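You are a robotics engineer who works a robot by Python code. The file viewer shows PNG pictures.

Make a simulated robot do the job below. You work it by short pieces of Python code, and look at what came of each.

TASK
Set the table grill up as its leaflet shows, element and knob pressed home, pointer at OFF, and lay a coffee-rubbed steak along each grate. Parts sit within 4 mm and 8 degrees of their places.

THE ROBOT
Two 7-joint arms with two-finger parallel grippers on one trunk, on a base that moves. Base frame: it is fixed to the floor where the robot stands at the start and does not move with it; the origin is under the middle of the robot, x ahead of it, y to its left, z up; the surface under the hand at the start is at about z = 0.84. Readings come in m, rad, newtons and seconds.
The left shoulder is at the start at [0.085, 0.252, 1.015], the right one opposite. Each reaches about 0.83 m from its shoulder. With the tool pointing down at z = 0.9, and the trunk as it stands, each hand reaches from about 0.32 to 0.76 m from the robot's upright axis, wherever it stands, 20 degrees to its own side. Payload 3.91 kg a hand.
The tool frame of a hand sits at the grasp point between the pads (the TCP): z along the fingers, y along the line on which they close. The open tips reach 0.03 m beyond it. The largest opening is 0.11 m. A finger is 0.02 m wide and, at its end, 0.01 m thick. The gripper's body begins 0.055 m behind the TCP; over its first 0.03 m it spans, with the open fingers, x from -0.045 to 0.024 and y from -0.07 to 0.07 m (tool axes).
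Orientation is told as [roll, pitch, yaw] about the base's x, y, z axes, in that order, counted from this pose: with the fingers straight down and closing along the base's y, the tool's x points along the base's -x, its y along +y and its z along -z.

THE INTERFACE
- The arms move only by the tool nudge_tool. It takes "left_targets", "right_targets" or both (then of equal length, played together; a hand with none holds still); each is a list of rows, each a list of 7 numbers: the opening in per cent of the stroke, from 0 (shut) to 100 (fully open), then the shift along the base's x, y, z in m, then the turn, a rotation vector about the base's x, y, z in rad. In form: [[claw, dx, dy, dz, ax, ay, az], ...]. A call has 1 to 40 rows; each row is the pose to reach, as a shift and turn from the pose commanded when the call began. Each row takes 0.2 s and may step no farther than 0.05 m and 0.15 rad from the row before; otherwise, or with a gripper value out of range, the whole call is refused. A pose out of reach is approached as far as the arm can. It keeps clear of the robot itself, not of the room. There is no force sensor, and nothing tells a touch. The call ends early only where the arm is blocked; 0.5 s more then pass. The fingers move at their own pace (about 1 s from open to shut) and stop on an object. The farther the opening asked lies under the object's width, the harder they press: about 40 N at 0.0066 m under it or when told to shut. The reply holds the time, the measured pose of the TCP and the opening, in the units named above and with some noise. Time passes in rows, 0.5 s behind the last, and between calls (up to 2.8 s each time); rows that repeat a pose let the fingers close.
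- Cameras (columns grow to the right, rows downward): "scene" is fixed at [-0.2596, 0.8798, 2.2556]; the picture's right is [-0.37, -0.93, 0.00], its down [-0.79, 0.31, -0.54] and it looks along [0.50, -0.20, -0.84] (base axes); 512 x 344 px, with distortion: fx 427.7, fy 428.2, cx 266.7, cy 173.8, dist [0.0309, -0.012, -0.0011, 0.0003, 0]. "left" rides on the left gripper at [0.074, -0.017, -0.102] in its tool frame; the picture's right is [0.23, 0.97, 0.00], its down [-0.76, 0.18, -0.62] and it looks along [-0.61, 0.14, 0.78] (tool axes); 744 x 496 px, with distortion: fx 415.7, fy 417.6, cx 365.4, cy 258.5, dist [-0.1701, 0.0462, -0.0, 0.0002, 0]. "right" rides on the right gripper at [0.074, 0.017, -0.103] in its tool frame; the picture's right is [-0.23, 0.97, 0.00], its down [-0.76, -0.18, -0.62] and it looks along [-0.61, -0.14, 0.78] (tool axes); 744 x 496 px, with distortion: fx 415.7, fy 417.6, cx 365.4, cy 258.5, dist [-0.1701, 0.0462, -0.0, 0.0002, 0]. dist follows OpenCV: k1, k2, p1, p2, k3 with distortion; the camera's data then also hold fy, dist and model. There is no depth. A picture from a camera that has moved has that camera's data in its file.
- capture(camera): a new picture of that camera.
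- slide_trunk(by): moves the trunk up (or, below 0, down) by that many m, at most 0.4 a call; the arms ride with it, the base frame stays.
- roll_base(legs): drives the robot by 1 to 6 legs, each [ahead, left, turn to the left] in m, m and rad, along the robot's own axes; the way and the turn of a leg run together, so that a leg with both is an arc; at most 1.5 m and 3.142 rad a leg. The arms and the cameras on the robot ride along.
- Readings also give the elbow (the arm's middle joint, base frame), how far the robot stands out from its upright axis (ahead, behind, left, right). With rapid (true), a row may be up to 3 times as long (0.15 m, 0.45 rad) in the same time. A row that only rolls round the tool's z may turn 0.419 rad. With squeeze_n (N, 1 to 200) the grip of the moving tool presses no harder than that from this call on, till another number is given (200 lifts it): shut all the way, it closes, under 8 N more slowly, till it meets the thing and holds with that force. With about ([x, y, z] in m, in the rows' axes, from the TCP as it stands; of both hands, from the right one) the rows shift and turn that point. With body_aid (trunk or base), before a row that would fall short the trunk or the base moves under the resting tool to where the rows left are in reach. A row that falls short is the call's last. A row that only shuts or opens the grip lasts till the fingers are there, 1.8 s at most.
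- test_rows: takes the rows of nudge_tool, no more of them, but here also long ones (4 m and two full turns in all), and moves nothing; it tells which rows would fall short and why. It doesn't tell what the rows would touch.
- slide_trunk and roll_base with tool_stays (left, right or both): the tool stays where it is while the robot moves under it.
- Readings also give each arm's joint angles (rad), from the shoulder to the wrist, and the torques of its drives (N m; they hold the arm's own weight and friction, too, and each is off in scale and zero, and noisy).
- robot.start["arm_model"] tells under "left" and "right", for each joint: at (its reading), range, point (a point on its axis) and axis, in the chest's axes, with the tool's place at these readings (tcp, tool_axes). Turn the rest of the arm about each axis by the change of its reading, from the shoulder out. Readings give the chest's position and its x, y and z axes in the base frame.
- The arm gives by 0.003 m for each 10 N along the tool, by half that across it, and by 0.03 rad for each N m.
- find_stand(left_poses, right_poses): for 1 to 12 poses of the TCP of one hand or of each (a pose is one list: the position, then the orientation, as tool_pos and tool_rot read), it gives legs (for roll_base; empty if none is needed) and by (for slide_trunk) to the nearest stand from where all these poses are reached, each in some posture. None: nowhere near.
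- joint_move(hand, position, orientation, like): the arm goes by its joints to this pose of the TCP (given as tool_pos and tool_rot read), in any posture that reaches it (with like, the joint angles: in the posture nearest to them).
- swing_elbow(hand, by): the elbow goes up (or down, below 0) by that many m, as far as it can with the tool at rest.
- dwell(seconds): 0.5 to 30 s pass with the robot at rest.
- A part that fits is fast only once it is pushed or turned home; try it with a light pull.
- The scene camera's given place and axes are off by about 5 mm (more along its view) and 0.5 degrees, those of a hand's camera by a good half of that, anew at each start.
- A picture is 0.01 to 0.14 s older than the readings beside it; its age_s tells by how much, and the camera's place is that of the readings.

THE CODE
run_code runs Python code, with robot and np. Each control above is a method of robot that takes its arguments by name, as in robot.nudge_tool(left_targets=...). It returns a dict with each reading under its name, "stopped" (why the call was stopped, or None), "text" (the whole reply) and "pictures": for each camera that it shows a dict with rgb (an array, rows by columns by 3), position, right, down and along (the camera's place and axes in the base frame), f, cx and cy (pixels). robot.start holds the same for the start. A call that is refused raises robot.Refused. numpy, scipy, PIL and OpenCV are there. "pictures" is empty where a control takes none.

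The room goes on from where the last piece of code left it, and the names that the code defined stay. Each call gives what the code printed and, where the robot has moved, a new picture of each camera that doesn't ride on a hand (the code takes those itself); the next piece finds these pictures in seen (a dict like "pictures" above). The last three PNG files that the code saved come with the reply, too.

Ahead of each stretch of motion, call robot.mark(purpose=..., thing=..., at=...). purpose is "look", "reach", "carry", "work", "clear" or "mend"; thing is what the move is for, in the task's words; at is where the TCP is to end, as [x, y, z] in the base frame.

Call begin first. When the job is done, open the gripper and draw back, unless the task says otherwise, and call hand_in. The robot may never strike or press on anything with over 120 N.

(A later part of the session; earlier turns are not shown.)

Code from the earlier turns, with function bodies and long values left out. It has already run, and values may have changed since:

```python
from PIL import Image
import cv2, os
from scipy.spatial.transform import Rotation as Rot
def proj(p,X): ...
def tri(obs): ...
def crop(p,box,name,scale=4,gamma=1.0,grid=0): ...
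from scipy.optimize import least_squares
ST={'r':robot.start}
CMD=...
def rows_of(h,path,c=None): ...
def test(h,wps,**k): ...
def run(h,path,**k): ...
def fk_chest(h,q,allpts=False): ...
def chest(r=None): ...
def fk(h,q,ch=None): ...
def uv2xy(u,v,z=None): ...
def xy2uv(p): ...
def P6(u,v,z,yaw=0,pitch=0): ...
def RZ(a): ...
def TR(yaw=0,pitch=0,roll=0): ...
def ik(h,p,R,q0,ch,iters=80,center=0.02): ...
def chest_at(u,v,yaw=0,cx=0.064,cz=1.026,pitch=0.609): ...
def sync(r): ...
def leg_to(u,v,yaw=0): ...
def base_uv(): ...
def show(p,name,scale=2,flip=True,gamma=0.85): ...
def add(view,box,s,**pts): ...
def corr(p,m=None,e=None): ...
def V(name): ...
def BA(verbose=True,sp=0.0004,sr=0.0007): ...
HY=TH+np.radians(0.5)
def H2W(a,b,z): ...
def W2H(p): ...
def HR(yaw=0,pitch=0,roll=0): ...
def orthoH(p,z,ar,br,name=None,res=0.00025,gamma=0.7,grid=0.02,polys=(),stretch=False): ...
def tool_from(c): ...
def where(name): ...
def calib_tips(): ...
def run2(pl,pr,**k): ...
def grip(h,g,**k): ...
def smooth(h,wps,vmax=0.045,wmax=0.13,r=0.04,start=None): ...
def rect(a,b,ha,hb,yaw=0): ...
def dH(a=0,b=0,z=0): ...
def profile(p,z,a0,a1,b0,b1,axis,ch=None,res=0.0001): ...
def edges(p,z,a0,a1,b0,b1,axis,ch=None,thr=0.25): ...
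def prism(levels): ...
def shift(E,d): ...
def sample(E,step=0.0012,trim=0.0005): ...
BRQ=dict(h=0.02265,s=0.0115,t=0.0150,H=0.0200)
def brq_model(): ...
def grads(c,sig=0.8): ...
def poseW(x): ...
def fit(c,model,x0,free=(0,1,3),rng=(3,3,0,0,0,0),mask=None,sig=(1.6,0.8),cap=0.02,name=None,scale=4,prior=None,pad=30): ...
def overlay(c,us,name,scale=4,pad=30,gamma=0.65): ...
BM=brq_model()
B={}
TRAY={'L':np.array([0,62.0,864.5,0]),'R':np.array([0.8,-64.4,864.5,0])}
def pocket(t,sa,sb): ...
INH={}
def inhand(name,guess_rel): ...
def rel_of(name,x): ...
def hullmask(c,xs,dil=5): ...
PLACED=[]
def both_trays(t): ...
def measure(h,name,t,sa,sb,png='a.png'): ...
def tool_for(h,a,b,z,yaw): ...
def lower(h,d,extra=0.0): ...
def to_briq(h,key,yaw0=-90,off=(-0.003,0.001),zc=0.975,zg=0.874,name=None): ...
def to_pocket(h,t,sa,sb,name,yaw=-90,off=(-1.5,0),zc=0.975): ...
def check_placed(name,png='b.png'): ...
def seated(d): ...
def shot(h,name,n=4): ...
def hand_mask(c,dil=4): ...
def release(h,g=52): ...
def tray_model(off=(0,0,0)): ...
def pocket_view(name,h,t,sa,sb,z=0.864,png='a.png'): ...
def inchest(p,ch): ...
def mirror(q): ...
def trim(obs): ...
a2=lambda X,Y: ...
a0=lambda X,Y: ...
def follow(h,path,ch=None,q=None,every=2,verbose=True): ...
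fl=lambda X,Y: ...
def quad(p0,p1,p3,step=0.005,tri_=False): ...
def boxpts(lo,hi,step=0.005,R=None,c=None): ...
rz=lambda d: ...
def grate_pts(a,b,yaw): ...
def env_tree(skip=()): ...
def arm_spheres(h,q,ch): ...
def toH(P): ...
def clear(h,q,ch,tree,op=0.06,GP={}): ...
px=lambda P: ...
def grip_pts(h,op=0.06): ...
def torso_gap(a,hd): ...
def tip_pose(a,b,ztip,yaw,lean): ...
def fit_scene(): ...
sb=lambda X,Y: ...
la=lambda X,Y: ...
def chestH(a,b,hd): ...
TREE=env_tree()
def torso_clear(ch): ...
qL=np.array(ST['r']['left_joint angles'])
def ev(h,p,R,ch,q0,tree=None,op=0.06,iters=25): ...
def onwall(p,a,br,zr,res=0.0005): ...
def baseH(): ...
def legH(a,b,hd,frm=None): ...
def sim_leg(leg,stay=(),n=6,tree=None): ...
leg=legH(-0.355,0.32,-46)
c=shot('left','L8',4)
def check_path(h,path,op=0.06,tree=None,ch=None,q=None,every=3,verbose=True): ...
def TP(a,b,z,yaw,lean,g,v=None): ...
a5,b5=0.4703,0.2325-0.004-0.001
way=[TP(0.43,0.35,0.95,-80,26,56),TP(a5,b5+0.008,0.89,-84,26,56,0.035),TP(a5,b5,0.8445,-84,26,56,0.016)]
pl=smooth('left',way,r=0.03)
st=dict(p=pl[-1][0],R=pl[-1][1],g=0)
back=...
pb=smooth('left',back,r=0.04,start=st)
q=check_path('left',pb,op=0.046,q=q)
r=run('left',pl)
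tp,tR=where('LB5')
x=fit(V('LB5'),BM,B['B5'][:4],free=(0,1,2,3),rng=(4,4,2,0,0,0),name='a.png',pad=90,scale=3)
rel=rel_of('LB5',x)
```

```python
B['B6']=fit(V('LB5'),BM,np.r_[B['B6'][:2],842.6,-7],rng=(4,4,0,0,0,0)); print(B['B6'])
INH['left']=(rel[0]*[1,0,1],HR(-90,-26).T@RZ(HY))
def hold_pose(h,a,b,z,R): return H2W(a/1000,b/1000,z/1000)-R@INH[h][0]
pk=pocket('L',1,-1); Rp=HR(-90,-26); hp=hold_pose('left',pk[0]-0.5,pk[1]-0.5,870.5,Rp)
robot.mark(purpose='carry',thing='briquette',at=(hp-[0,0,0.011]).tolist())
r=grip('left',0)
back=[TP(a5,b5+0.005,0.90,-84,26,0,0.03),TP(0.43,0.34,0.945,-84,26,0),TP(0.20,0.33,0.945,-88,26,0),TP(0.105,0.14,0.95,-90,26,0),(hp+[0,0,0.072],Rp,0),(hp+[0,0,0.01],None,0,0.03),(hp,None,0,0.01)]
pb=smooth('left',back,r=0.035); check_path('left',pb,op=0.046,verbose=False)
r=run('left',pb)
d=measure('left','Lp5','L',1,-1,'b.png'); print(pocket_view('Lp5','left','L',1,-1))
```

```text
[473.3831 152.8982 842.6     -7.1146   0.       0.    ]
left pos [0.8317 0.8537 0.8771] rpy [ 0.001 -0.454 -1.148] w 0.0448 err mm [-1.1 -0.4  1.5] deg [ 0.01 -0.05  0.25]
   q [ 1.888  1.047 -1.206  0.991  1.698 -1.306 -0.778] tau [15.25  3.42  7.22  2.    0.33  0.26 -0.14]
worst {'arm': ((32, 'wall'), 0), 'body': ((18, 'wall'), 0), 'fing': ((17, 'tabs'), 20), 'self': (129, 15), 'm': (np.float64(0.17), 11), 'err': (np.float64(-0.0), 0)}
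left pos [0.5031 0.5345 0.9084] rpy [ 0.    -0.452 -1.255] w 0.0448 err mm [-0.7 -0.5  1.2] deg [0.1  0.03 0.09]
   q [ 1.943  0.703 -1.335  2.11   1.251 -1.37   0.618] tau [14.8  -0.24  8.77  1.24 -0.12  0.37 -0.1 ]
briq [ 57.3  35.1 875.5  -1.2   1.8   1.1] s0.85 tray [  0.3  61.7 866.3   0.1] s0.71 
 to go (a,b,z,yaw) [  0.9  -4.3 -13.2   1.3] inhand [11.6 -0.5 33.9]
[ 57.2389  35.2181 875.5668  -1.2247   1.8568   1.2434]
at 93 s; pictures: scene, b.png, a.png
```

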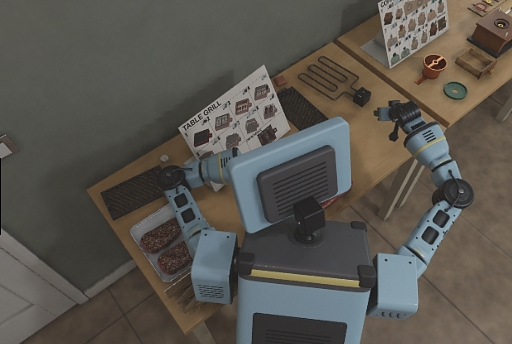

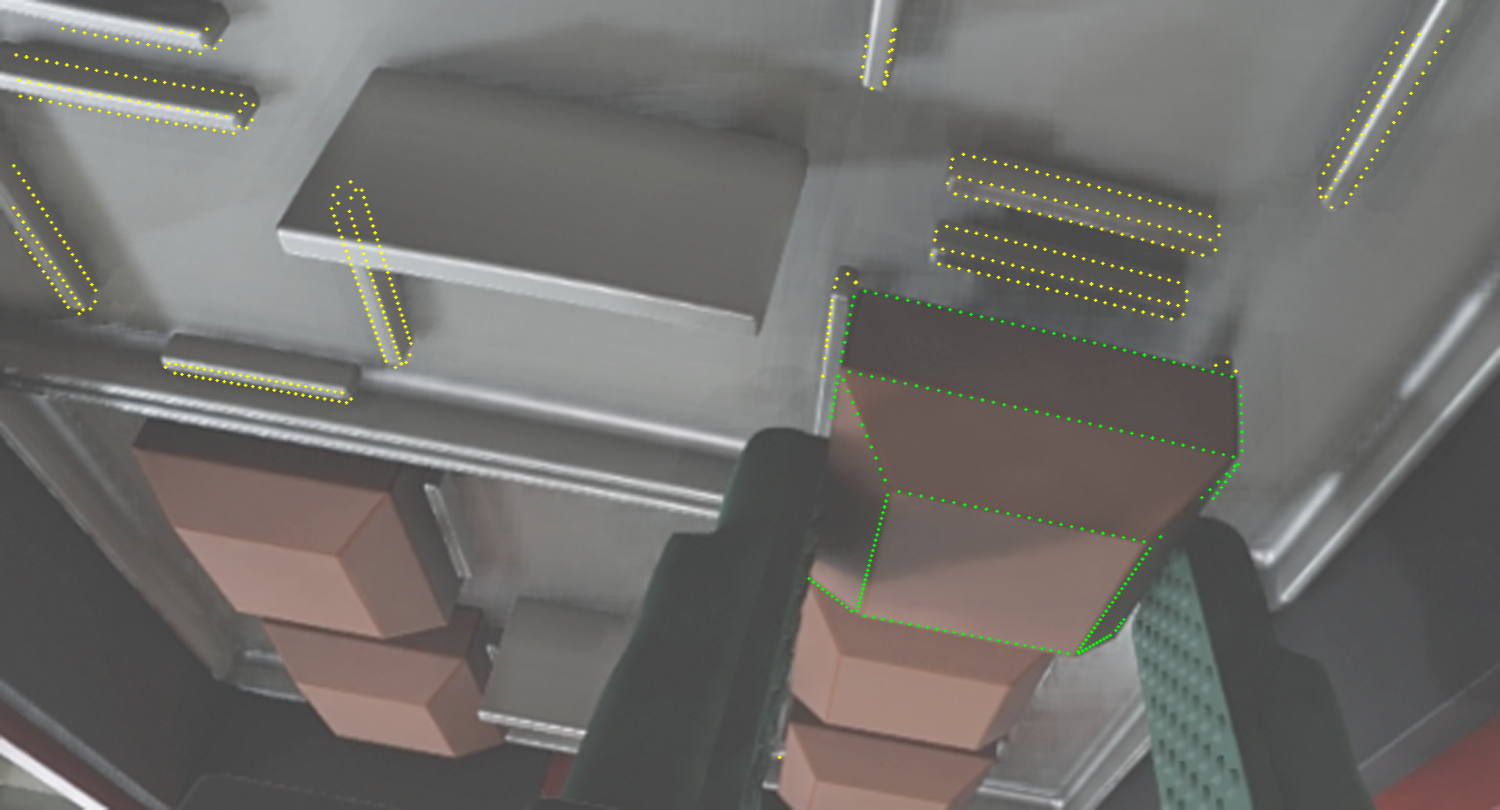

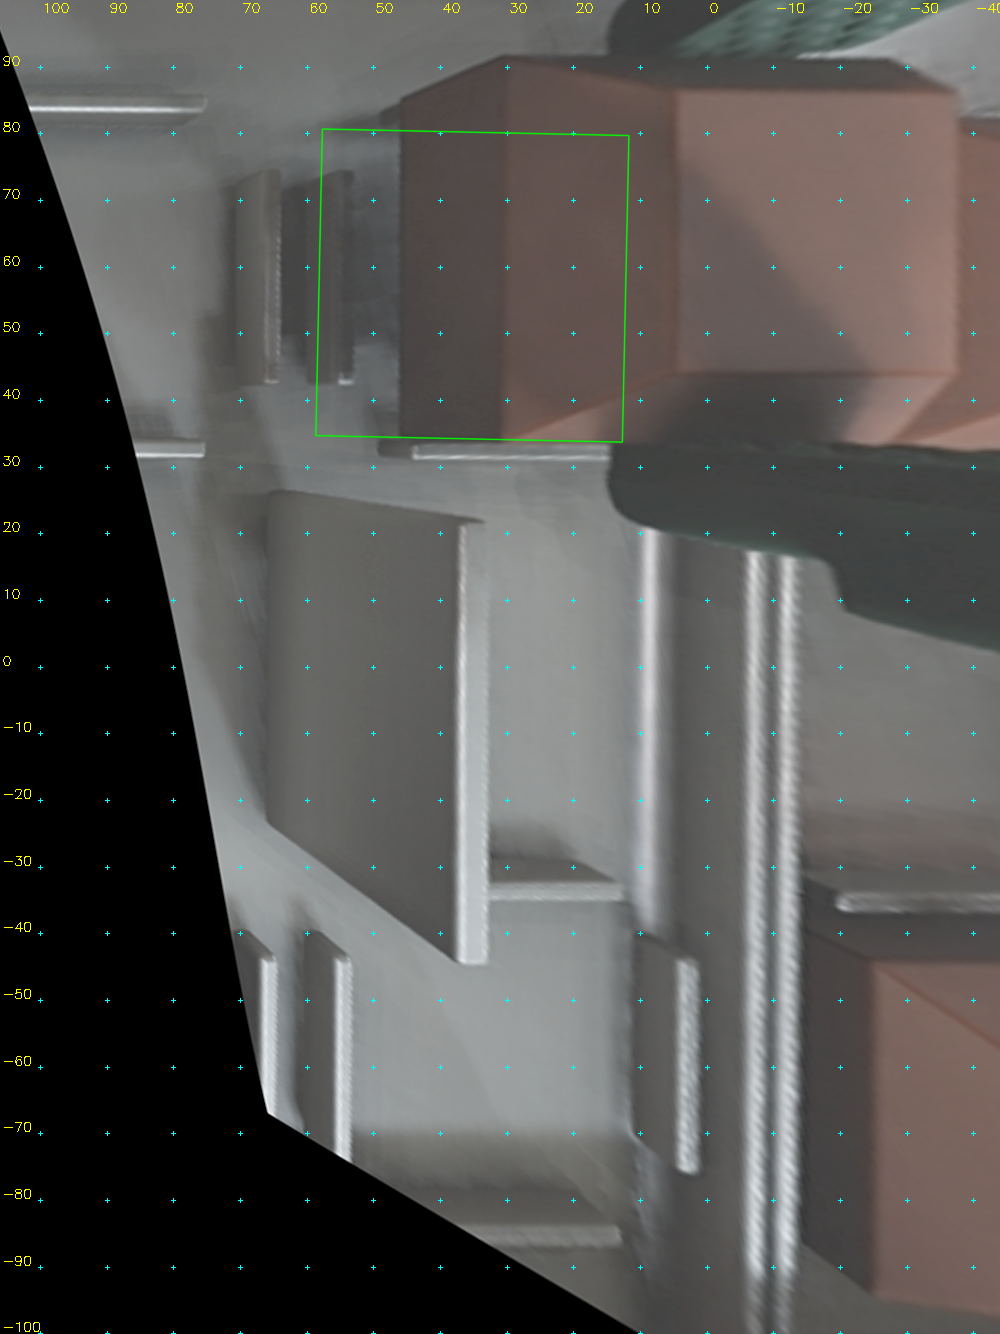

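```python
def brq_corners():
    sg=[(1,1),(1,-1),(-1,-1),(-1,1)]
    return np.array([[s[0]*r,s[1]*r,z] for r,z in ((BRQ['h'],0),(BRQ['h'],BRQ['s']),(BRQ['t'],BRQ['H'])) for s in sg])
ims=[]
for n in ('LB5','Lp5'):
    c=V(n); a=c['rgb'][90:290,270:480].astype(float); a=np.clip((a-15)/(110-15),0,1)**0.8*255
    im=cv2.resize(a.astype(np.uint8),None,fx=4.5,fy=4.5,interpolation=cv2.INTER_CUBIC); tp,tR=tool_from(c)
    for col,(t,R) in (((0,255,0),(rel[0]*[1,1 if n=='LB5' else 0,1],HR(-90,-26).T@RZ(HY))),((0,255,255),INH['left'])):
        for p in proj(c,(brq_corners()@R.T+t)@tR.T+tp): cv2.drawMarker(im,tuple(np.round((p-[270,90]+.5)*4.5).astype(int)),col,cv2.MARKER_CROSS,9,1)
    ims.append(im)
Image.fromarray(np.hstack(ims)).save('a.png')
```

```text
at 93 s; pictures: a.png
```

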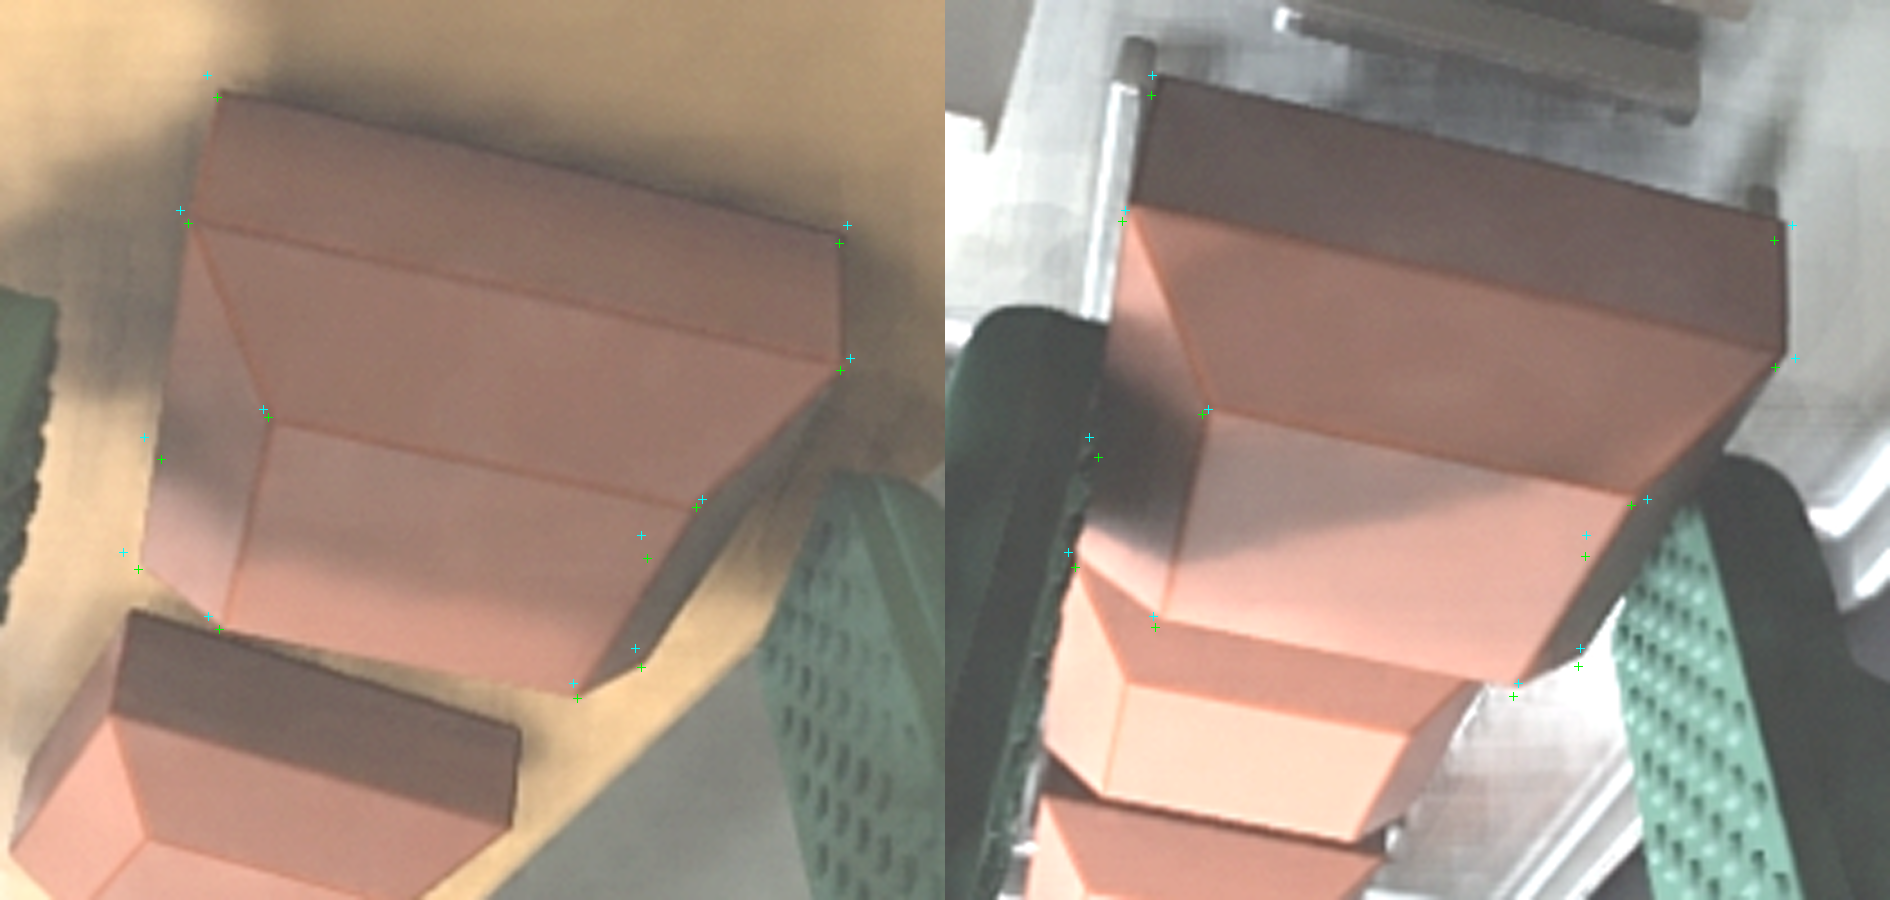

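```python
def pnp(c,P,uv,x0,free=(0,1,2,3)):
    x0=np.array(list(x0)+[0]*(6-len(x0)),float); free=list(free)
    def f(y):
        x=x0.copy(); x[free]=y; t,R=poseW(x); return (proj(c,np.array(P)@R.T+t)-uv).ravel()
    s=least_squares(f,x0[free]); x=x0.copy(); x[free]=s.x; return x,np.abs(s.fun).max()
Cn=brq_corners(); ids=[3,0,7,4,11,8,10,9]
for n,pts,x0,dx in (('LB5',[(221,91),(842,236),(193,219),(843,368),(272,421),(692,510),(227,627),(579,696)],(471,232,842,6),0),('Lp5',[(1157,75),(1785,222),(1130,205),(1787,354),(1210,408),(1632,496),(1163,618),(1522,685)],(57,33,873,0),945)):
    uv=(np.array(pts)-[dx,0])/4.5+[269.5,89.5]
    for fr in ((0,1,2,3),(0,1,2,3,4)):
        x,e=pnp(V(n),Cn[ids],uv,x0,fr); print(n,np.round(x,1),round(e,2),np.round(rel_of(n,x)[0]*1000,1))
```

```text
LB5 [471.8 232.3 842.4   6.2   0.    0. ] 1.6 [ 8.8  1.  36.8]
LB5 [471.8 232.5 842.4   6.2   0.6   0. ] 1.57 [ 9.   1.  36.7]
Lp5 [ 58.   32.6 874.1   0.    0.    0. ] 1.95 [10.   0.3 36.3]
Lp5 [ 58.   32.9 874.1   0.    0.7   0. ] 1.92 [10.3  0.2 36.2]
at 93 s; pictures: none, as the robot has not moved
```

```python
x,e=pnp(V('Lp5'),Cn[ids],uv,(57,33,873,0)); INH['left']=rel_of('Lp5',x)
def inhand(name,rel):
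    tp,tR=tool_from(V(name)); t=W2H(tp+tR@rel[0])*1000; e=Rot.from_matrix(RZ(-HY)@tR@rel[1]).as_euler('xyz',degrees=True)
    return np.array([t[0],t[1],t[2],e[2],e[0],e[1]]),rel
r=lower('left',np.array([0.2,-1.8,-11.8,0]),0.2)
d2=measure('left','Lq5','L',1,-1,'b.png'); print(pocket_view('Lq5','left','L',1,-1,z=0.866))
```

```text
left pos [0.5056 0.5342 0.8963] rpy [ 0.    -0.452 -1.255] w 0.0448 err mm [1.  0.9 1.1] deg [0.1  0.03 0.09]
   q [ 1.92   0.702 -1.347  2.103  1.222 -1.354  0.614] tau [14.79  0.63  7.96  0.97 -0.08  0.43 -0.21]
briq [ 58.7  29.5 862.4   0.2   0.1  -0. ] s0.86 tray [  0.3  60.1 866.2  -0. ] s0.71 
 to go (a,b,z,yaw) [-0.5 -0.5 -0.1 -0.2] inhand [10.   0.3 36.3]
[ 58.7054  29.5234 862.3571   0.1925   0.072   -0.009 ]
at 94 s; pictures: scene, b.png, a.png
```

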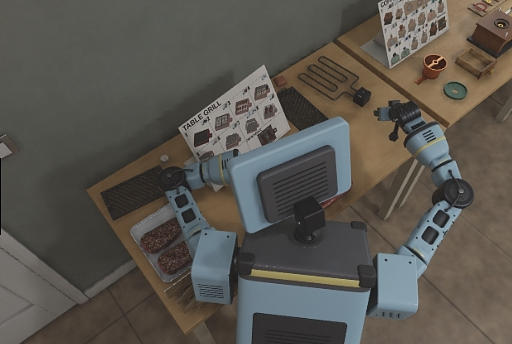

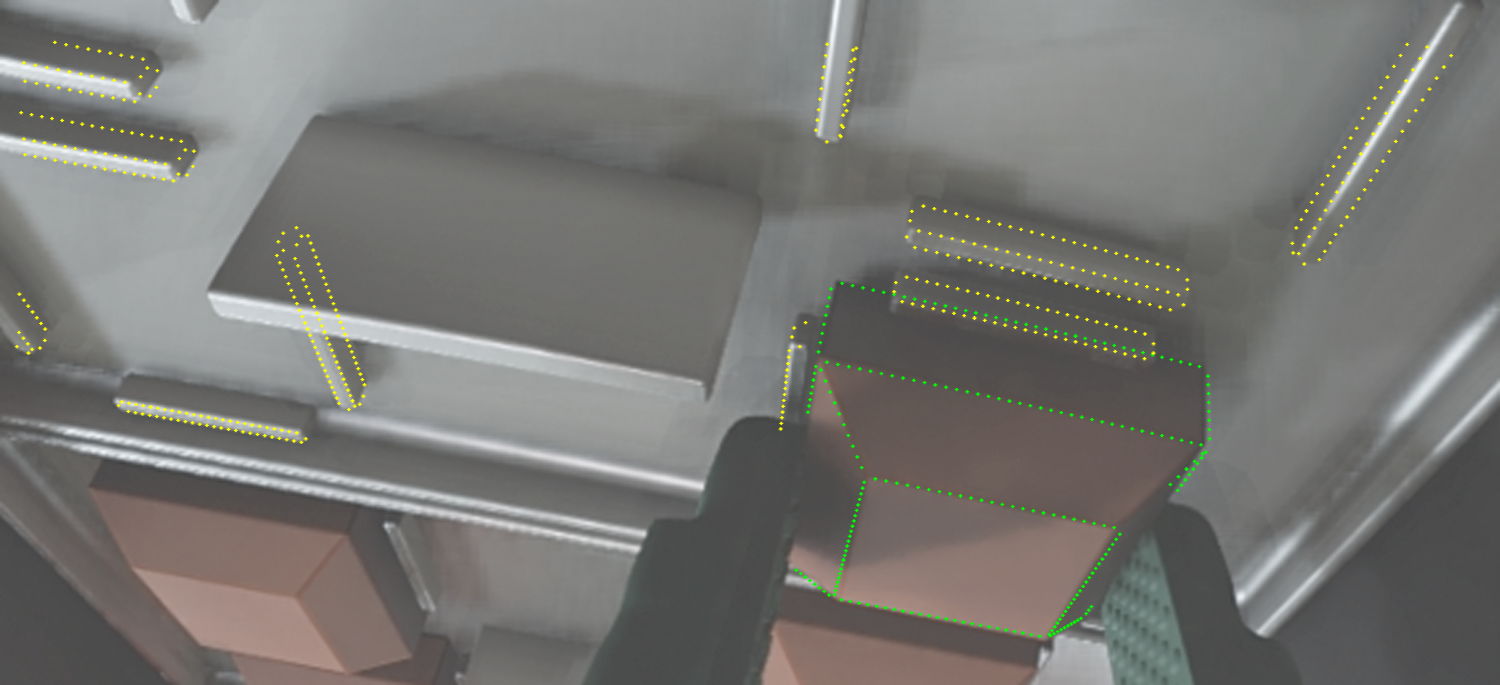

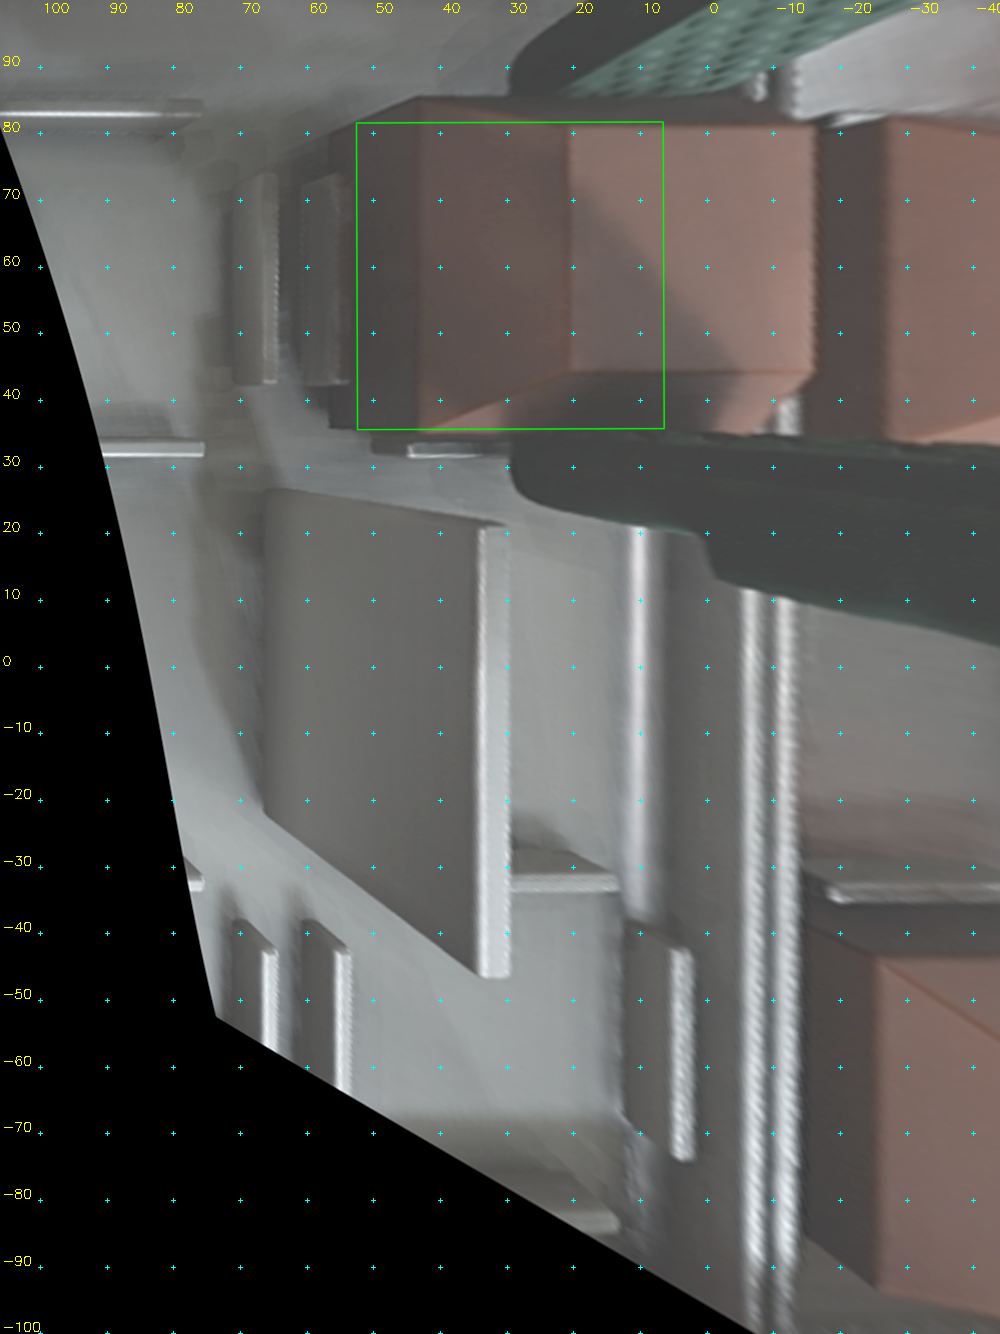

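```python
a6,b6=0.4722,0.1525-0.004
for yaw,lean in ((-92,29),(-88,29),(-88,32)):
    p0=CMD['left']['p']+[0,0,0.001]; st=dict(p=p0,R=CMD['left']['R'],g=52)
    way=[(p0+[0,0,0.08],None,52,0.035),TP(0.105,0.14,0.95,-90,26,56),TP(0.20,0.33,0.945,-88,26,56),TP(0.44,0.33,0.925,-86,lean,58),TP(a6-0.002,b6+0.05,0.875,yaw,lean,58,0.035),TP(a6,b6+0.003,0.862,yaw,lean,58,0.025),TP(a6,b6,0.8445,yaw,lean,58,0.016)]
    pl=smooth('left',way,r=0.035,start=st); print(yaw,lean,len(pl)); q=check_path('left',pl,op=0.064,verbose=False); print(q,ev('left',pl[-1][0],pl[-1][1],chest(),q,op=0.064)[1])
    pk=pocket('L',-1,-1); p,R=tip_pose(pk[0]/1000,pk[1]/1000-0.004,0.865,-90,lean); print('  pocket',ev('left',p,R,chest(),qL,op=0.057)[1])
```

```text
-92 29 23
worst {'arm': ((18, 'wall'), 20), 'body': ((13, 'wall'), 20), 'fing': ((11, 'housing'), 0), 'self': (132, 3), 'm': (np.float64(0.17), 6), 'err': (np.float64(-0.0), 0)}
[ 1.9412  0.7759 -1.1713  0.6384  1.7011 -1.3447 -1.0153] OK e0 m0.60 q3 0.6 A(18, 'wall') B(13, 'wall') F(21, 'wall') S353
  pocket OK e0 m0.22 q3 2.3 A(48, 'shields') B(17, 'housing') F(9, 'tabs') S92
-88 29 23
worst {'arm': ((22, 'leaflet'), 21), 'body': ((16, 'wall'), 21), 'fing': ((11, 'housing'), 0), 'self': (132, 3), 'm': (np.float64(0.17), 6), 'err': (np.float64(-0.0), 0)}
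[ 1.9237  0.8138 -1.1736  0.7283  1.6823 -1.3043 -0.8987] OK e0 m0.69 q3 0.7 A(25, 'wall') B(16, 'wall') F(23, 'wall') S356
  pocket OK e0 m0.22 q3 2.3 A(48, 'shields') B(17, 'housing') F(9, 'tabs') S92
-88 32 23
worst {'arm': ((25, 'wall'), 21), 'body': ((16, 'wall'), 21), 'fing': ((11, 'housing'), 0), 'self': (132, 3), 'm': (np.float64(0.17), 6), 'err': (np.float64(-0.0), 0)}
[ 1.8943  0.8417 -1.1455  0.7629  1.7154 -1.271  -0.9098] OK e0 m0.73 q3 0.8 A(25, 'wall') B(16, 'wall') F(23, 'wall') S360
  pocket OK e0 m0.19 q3 2.3 A(48, 'shields') B(14, 'housing') F(7, 'tabs') S90
at 94 s; pictures: none, as the robot has not moved
```

```python
release('left'); PLACED.append(np.r_[pocket('L',1,-1),861,0]); p0=CMD['left']['p']; yaw,lean=-89,31
way=[(p0+[0,0,0.08],None,52,0.035),TP(0.105,0.14,0.95,-90,26,56),TP(0.20,0.33,0.945,-88,26,56),TP(0.44,0.33,0.925,-86,lean,58),TP(a6-0.002,b6+0.05,0.875,yaw,lean,58,0.035),TP(a6,b6+0.003,0.862,yaw,lean,58,0.02),TP(a6,b6,0.8443,yaw,lean,58,0.012)]
pl=smooth('left',way,r=0.035)
robot.mark(purpose='reach',thing='briquette',at=pl[-1][0].tolist())
r=run('left',pl); print(clear('left',np.array(r['left_joint angles']),chest(),TREE,0.064))
shot('left','LB6',4); tp,tR=where('LB6')
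x=fit(V('LB6'),BM,B['B6'][:4],free=(0,1,2,3),rng=(4,4,2,0,0,0),name='a.png',pad=90,scale=3); rel=rel_of('LB6',x); print(np.round(x,1),round(fit.score,2),'in tool',np.round(rel[0]*1000,1))
print('low tip corner above briquette bottom',(tp+tR@[0.0095,0,0.03])[2]*1000-x[2])
```

```text
left pos [0.5035 0.5335 0.8963] rpy [ 0.002 -0.452 -1.255] w 0.0568 err mm [-1.1  0.2  0.1] deg [ 0.13 -0.07  0.14]
   q [ 1.922  0.702 -1.346  2.107  1.223 -1.358  0.618] tau [14.65  1.01  8.28  1.25 -0.08  0.39 -0.15]
left pos [0.8592 0.7813 0.8768] rpy [-0.001 -0.542 -1.236] w 0.0636 err mm [-0.2 -0.9  1.9] deg [-0.07  0.03  0.15]
   q [ 1.932  0.833 -1.215  0.738  1.752 -1.276 -0.929] tau [17.73  2.21  5.91  2.17  0.47  0.29 -0.12]
{'arm': (24, 'wall'), 'body': (16, 'wall'), 'fing': (23, 'wall'), 'self': 358}
LB6 tool(cam) H [471.3 163.8 877.7] rpy [ -0.09 -30.99 -88.87] minus reading [-0.2  0.6  0.9] minus cmd [-0.6 -0.2  2.8]
[472.5 152.9 843.2  -7.    0.    0. ] 0.69 in tool [ 8.5  1.1 35.2]
low tip corner above briquette bottom 3.959719323550644
at 100 s; pictures: scene, a.png
```

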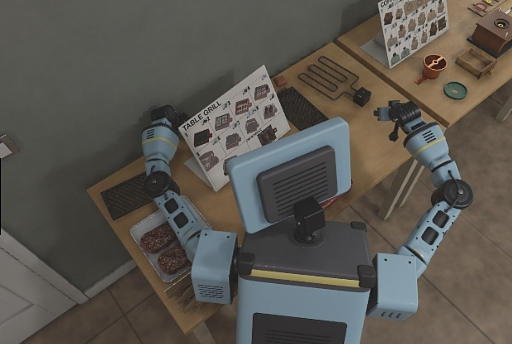

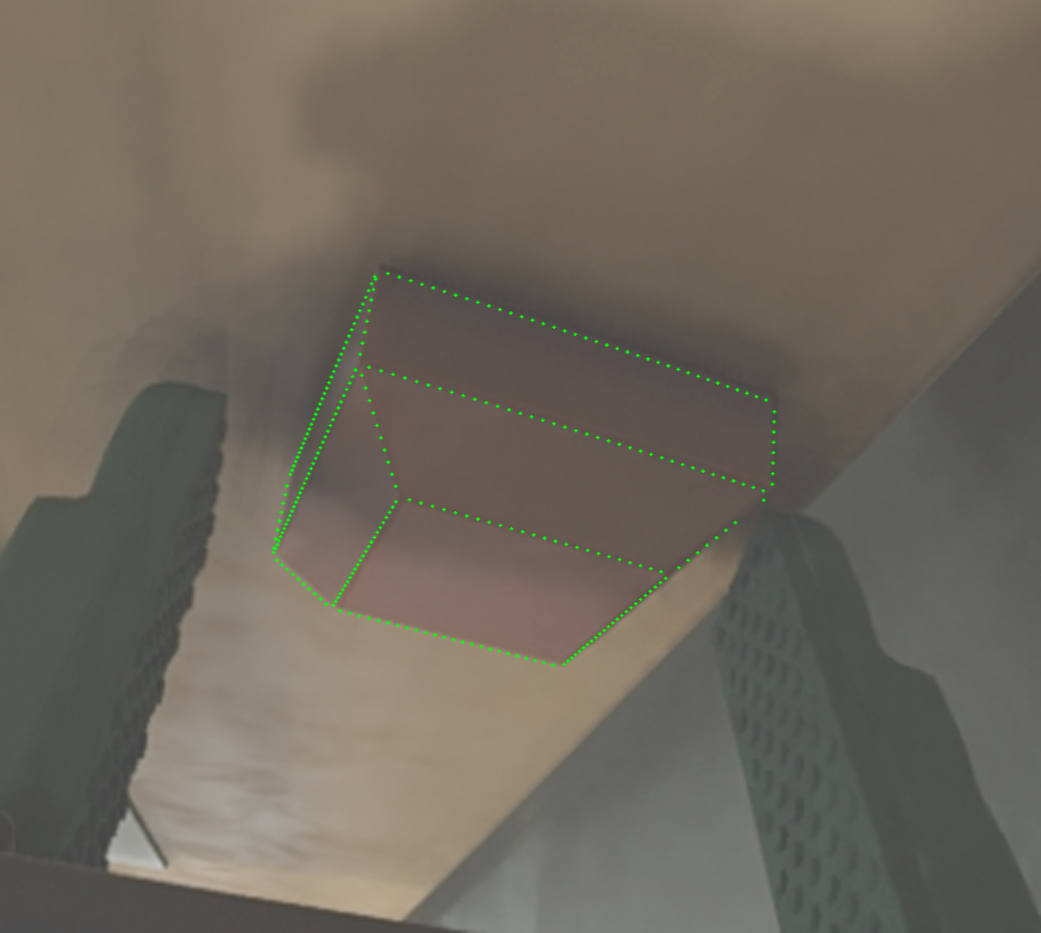

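```python
robot.mark(purpose='carry',thing='briquette',at=H2W(-0.058,0.042,0.895).tolist())
r=grip('left',0); shot('left','LB6c',4)
x=fit(V('LB6c'),BM,(471.5,152.9,843.2,-2),free=(0,1,3),rng=(2,3,0,4.5,0,0),name='a.png',pad=60,scale=4); rel=rel_of('LB6c',x); print(np.round(x,1),round(fit.score,2),'in tool',np.round(rel[0]*1000,1))
```

```text
left pos [0.8591 0.7811 0.877 ] rpy [-0.001 -0.542 -1.236] w 0.0451 err mm [-0.3 -1.1  2.1] deg [-0.07  0.03  0.15]
   q [ 1.932  0.834 -1.215  0.74   1.752 -1.276 -0.929] tau [17.75  2.31  6.14  2.09  0.43  0.3  -0.18]
[471.4 149.5 843.2   2.2   0.    0. ] 0.7 in tool [ 5.7 -0.  37.1]
at 101 s; pictures: scene, a.png
```

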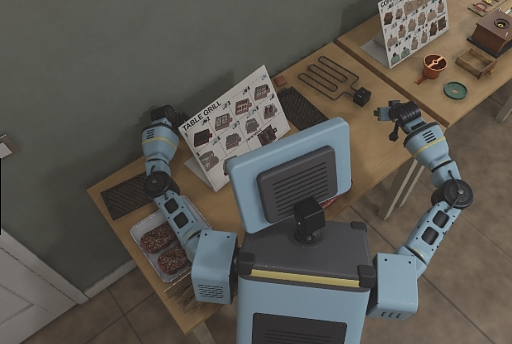

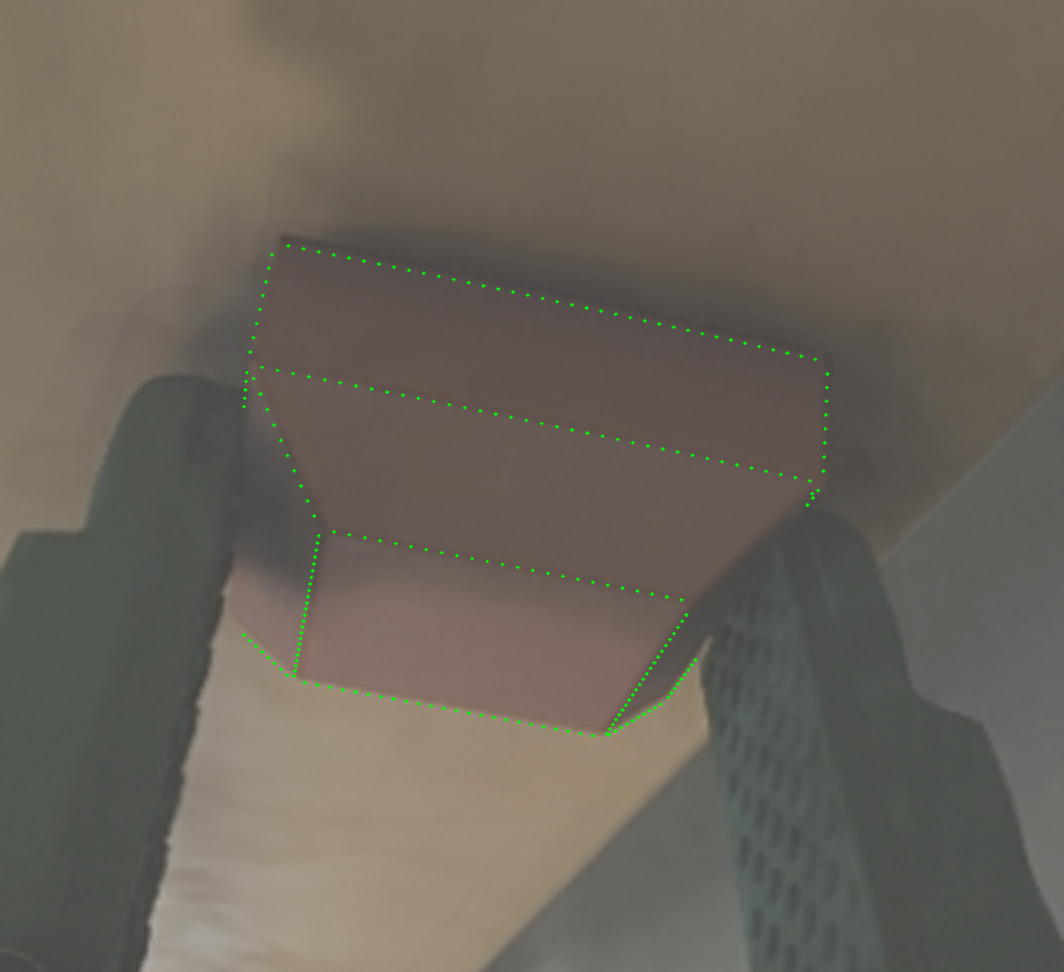

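```python
INH['left']=rel; TRAY['L'][2]=866
pk=pocket('L',-1,-1); Rp=HR(-91,-31); hp=hold_pose('left',pk[0],pk[1]-1.0,871.5,Rp)
back=[TP(a6,b6+0.003,0.865,yaw,lean,0,0.016),TP(a6-0.002,b6+0.05,0.88,yaw,lean,0,0.03),TP(0.44,0.33,0.93,-86,lean,0),TP(0.21,0.32,0.945,-88,lean,0),TP(0.10,0.11,0.95,-90,lean,0),(hp+[0,0,0.072],Rp,0),(hp+[0,0,0.01],None,0,0.03),(hp,None,0,0.01)]
pb=smooth('left',back,r=0.035); check_path('left',pb,op=0.046,verbose=False)
t=robot.test_rows(left_targets=rows_of('left',pb))['text']; print(t)
if t.startswith('every row'):
    r=run('left',pb)
    def inhand(name,rel):
        c=V(name); tp,tR=tool_from(c); t=W2H(tp+tR@rel[0])*1000; e=Rot.from_matrix(RZ(-HY)@tR@rel[1]).as_euler('xyz',degrees=True)
        x=fit(c,BM,[t[0],t[1],t[2],e[2],e[0],e[1]],free=(0,1,2,3),rng=(1.5,1.5,0,1.5,0,0),prior=np.array([3,3,0.7,5,2,2]))
        t,R=poseW(x); return x,(tR.T@(t-tp),tR.T@R)
    d=measure('left','Lp6','L',-1,-1,'b.png'); print(pocket_view('Lp6','left','L',-1,-1,z=0.866))
```

```text
worst {'arm': ((23, 'wall'), 0), 'body': ((16, 'wall'), 0), 'fing': ((13, 'tabs'), 23), 'self': (61, 20), 'm': (np.float64(0.17), 13), 'err': (np.float64(-0.0), 0)}
every row is in reach
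left pos [0.3918 0.5041 0.9067] rpy [-0.006 -0.54  -1.274] w 0.0451 err mm [-0.9 -0.6  0.4] deg [-0.03  0.3  -0.17]
   q [ 1.972  0.51  -1.421  2.323  1.068 -1.421  1.011] tau [14.1   0.54  7.94  0.62 -0.21  0.38 -0.17]
briq [-58.8  31.9 874.3  -0.7   0.1   0.2] s0.81 tray [ -0.4  61.4 865.2  -0.1] s0.71 
 to go (a,b,z,yaw) [  0.5  -1.5 -13.2   0.6] inhand [ 6.5 -0.2 36.3]
[-58.9207  32.1315 874.4715  -0.8493   0.0526   0.1506]
at 106 s; pictures: scene, b.png, a.png
```

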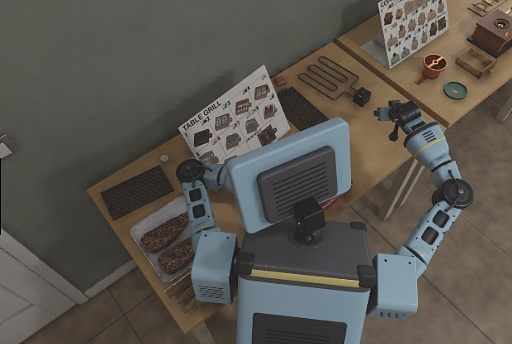

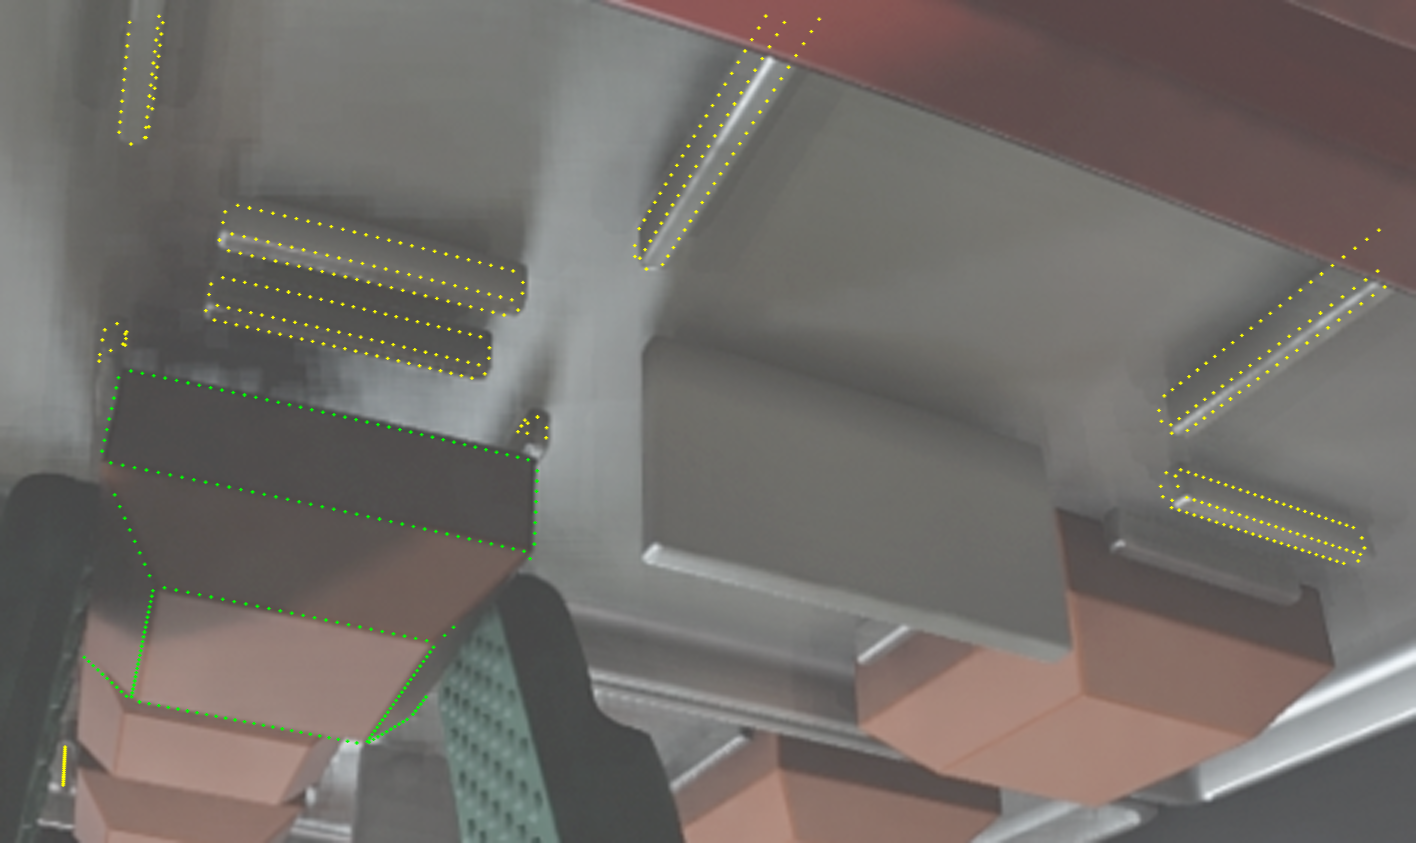

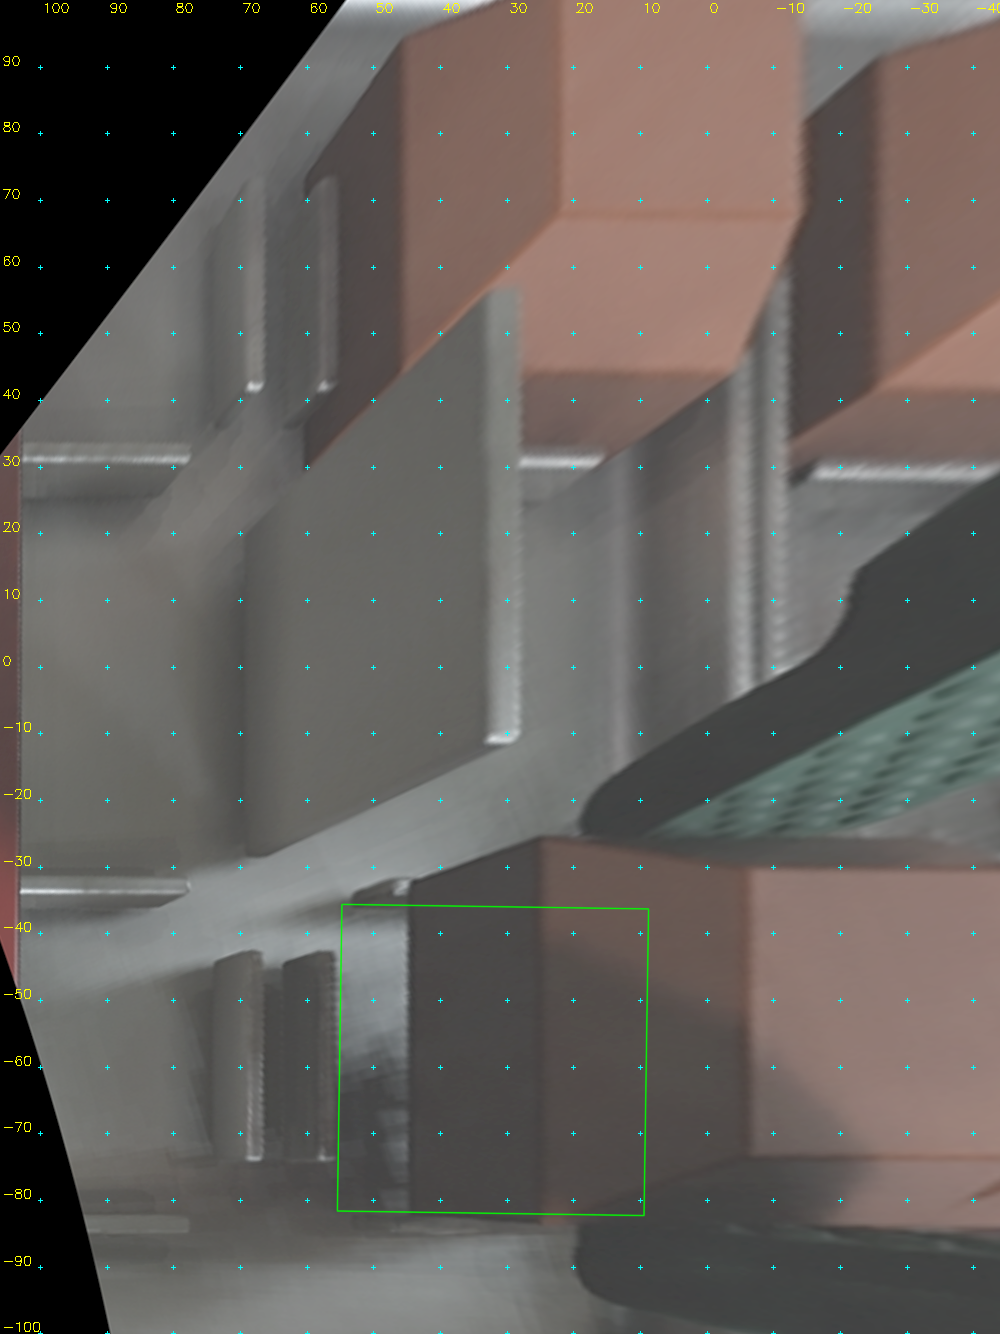

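```python
r=lower('left',np.array([0.4,-0.7,-12.4,0.6]),0.2)
d2=measure('left','Lq6','L',-1,-1,'b.png'); where('Lq6')
crop(V('L8'),(440,80,510,150),'a.png',14,0.7,grid=10)
```

```text
left pos [0.3927 0.5038 0.8943] rpy [-0.005 -0.54  -1.261] w 0.0451 err mm [-0.6 -0.3  0.6] deg [-0.02  0.25  0.  ]
   q [ 1.967  0.513 -1.454  2.323  1.035 -1.403  1.031] tau [13.54 -0.92  7.39  0.45 -0.24  0.29 -0.04]
briq [-58.4  31.5 863.4   1.3   0.    0.1] s0.81 tray [ -1.9  62.3 865.8  -0.2] s0.59 
 to go (a,b,z,yaw) [-1.4 -0.1 -1.6 -1.5] inhand [ 6.5  0.5 36.4]
Lq6 tool(cam) H [-58.7  44.6 897.9] rpy [ -0.23 -30.98 -90.39] minus reading [-0.7  1.2  3.6] minus cmd [-1.4  1.1  4.2]
at 107 s; pictures: scene, b.png, a.png
```

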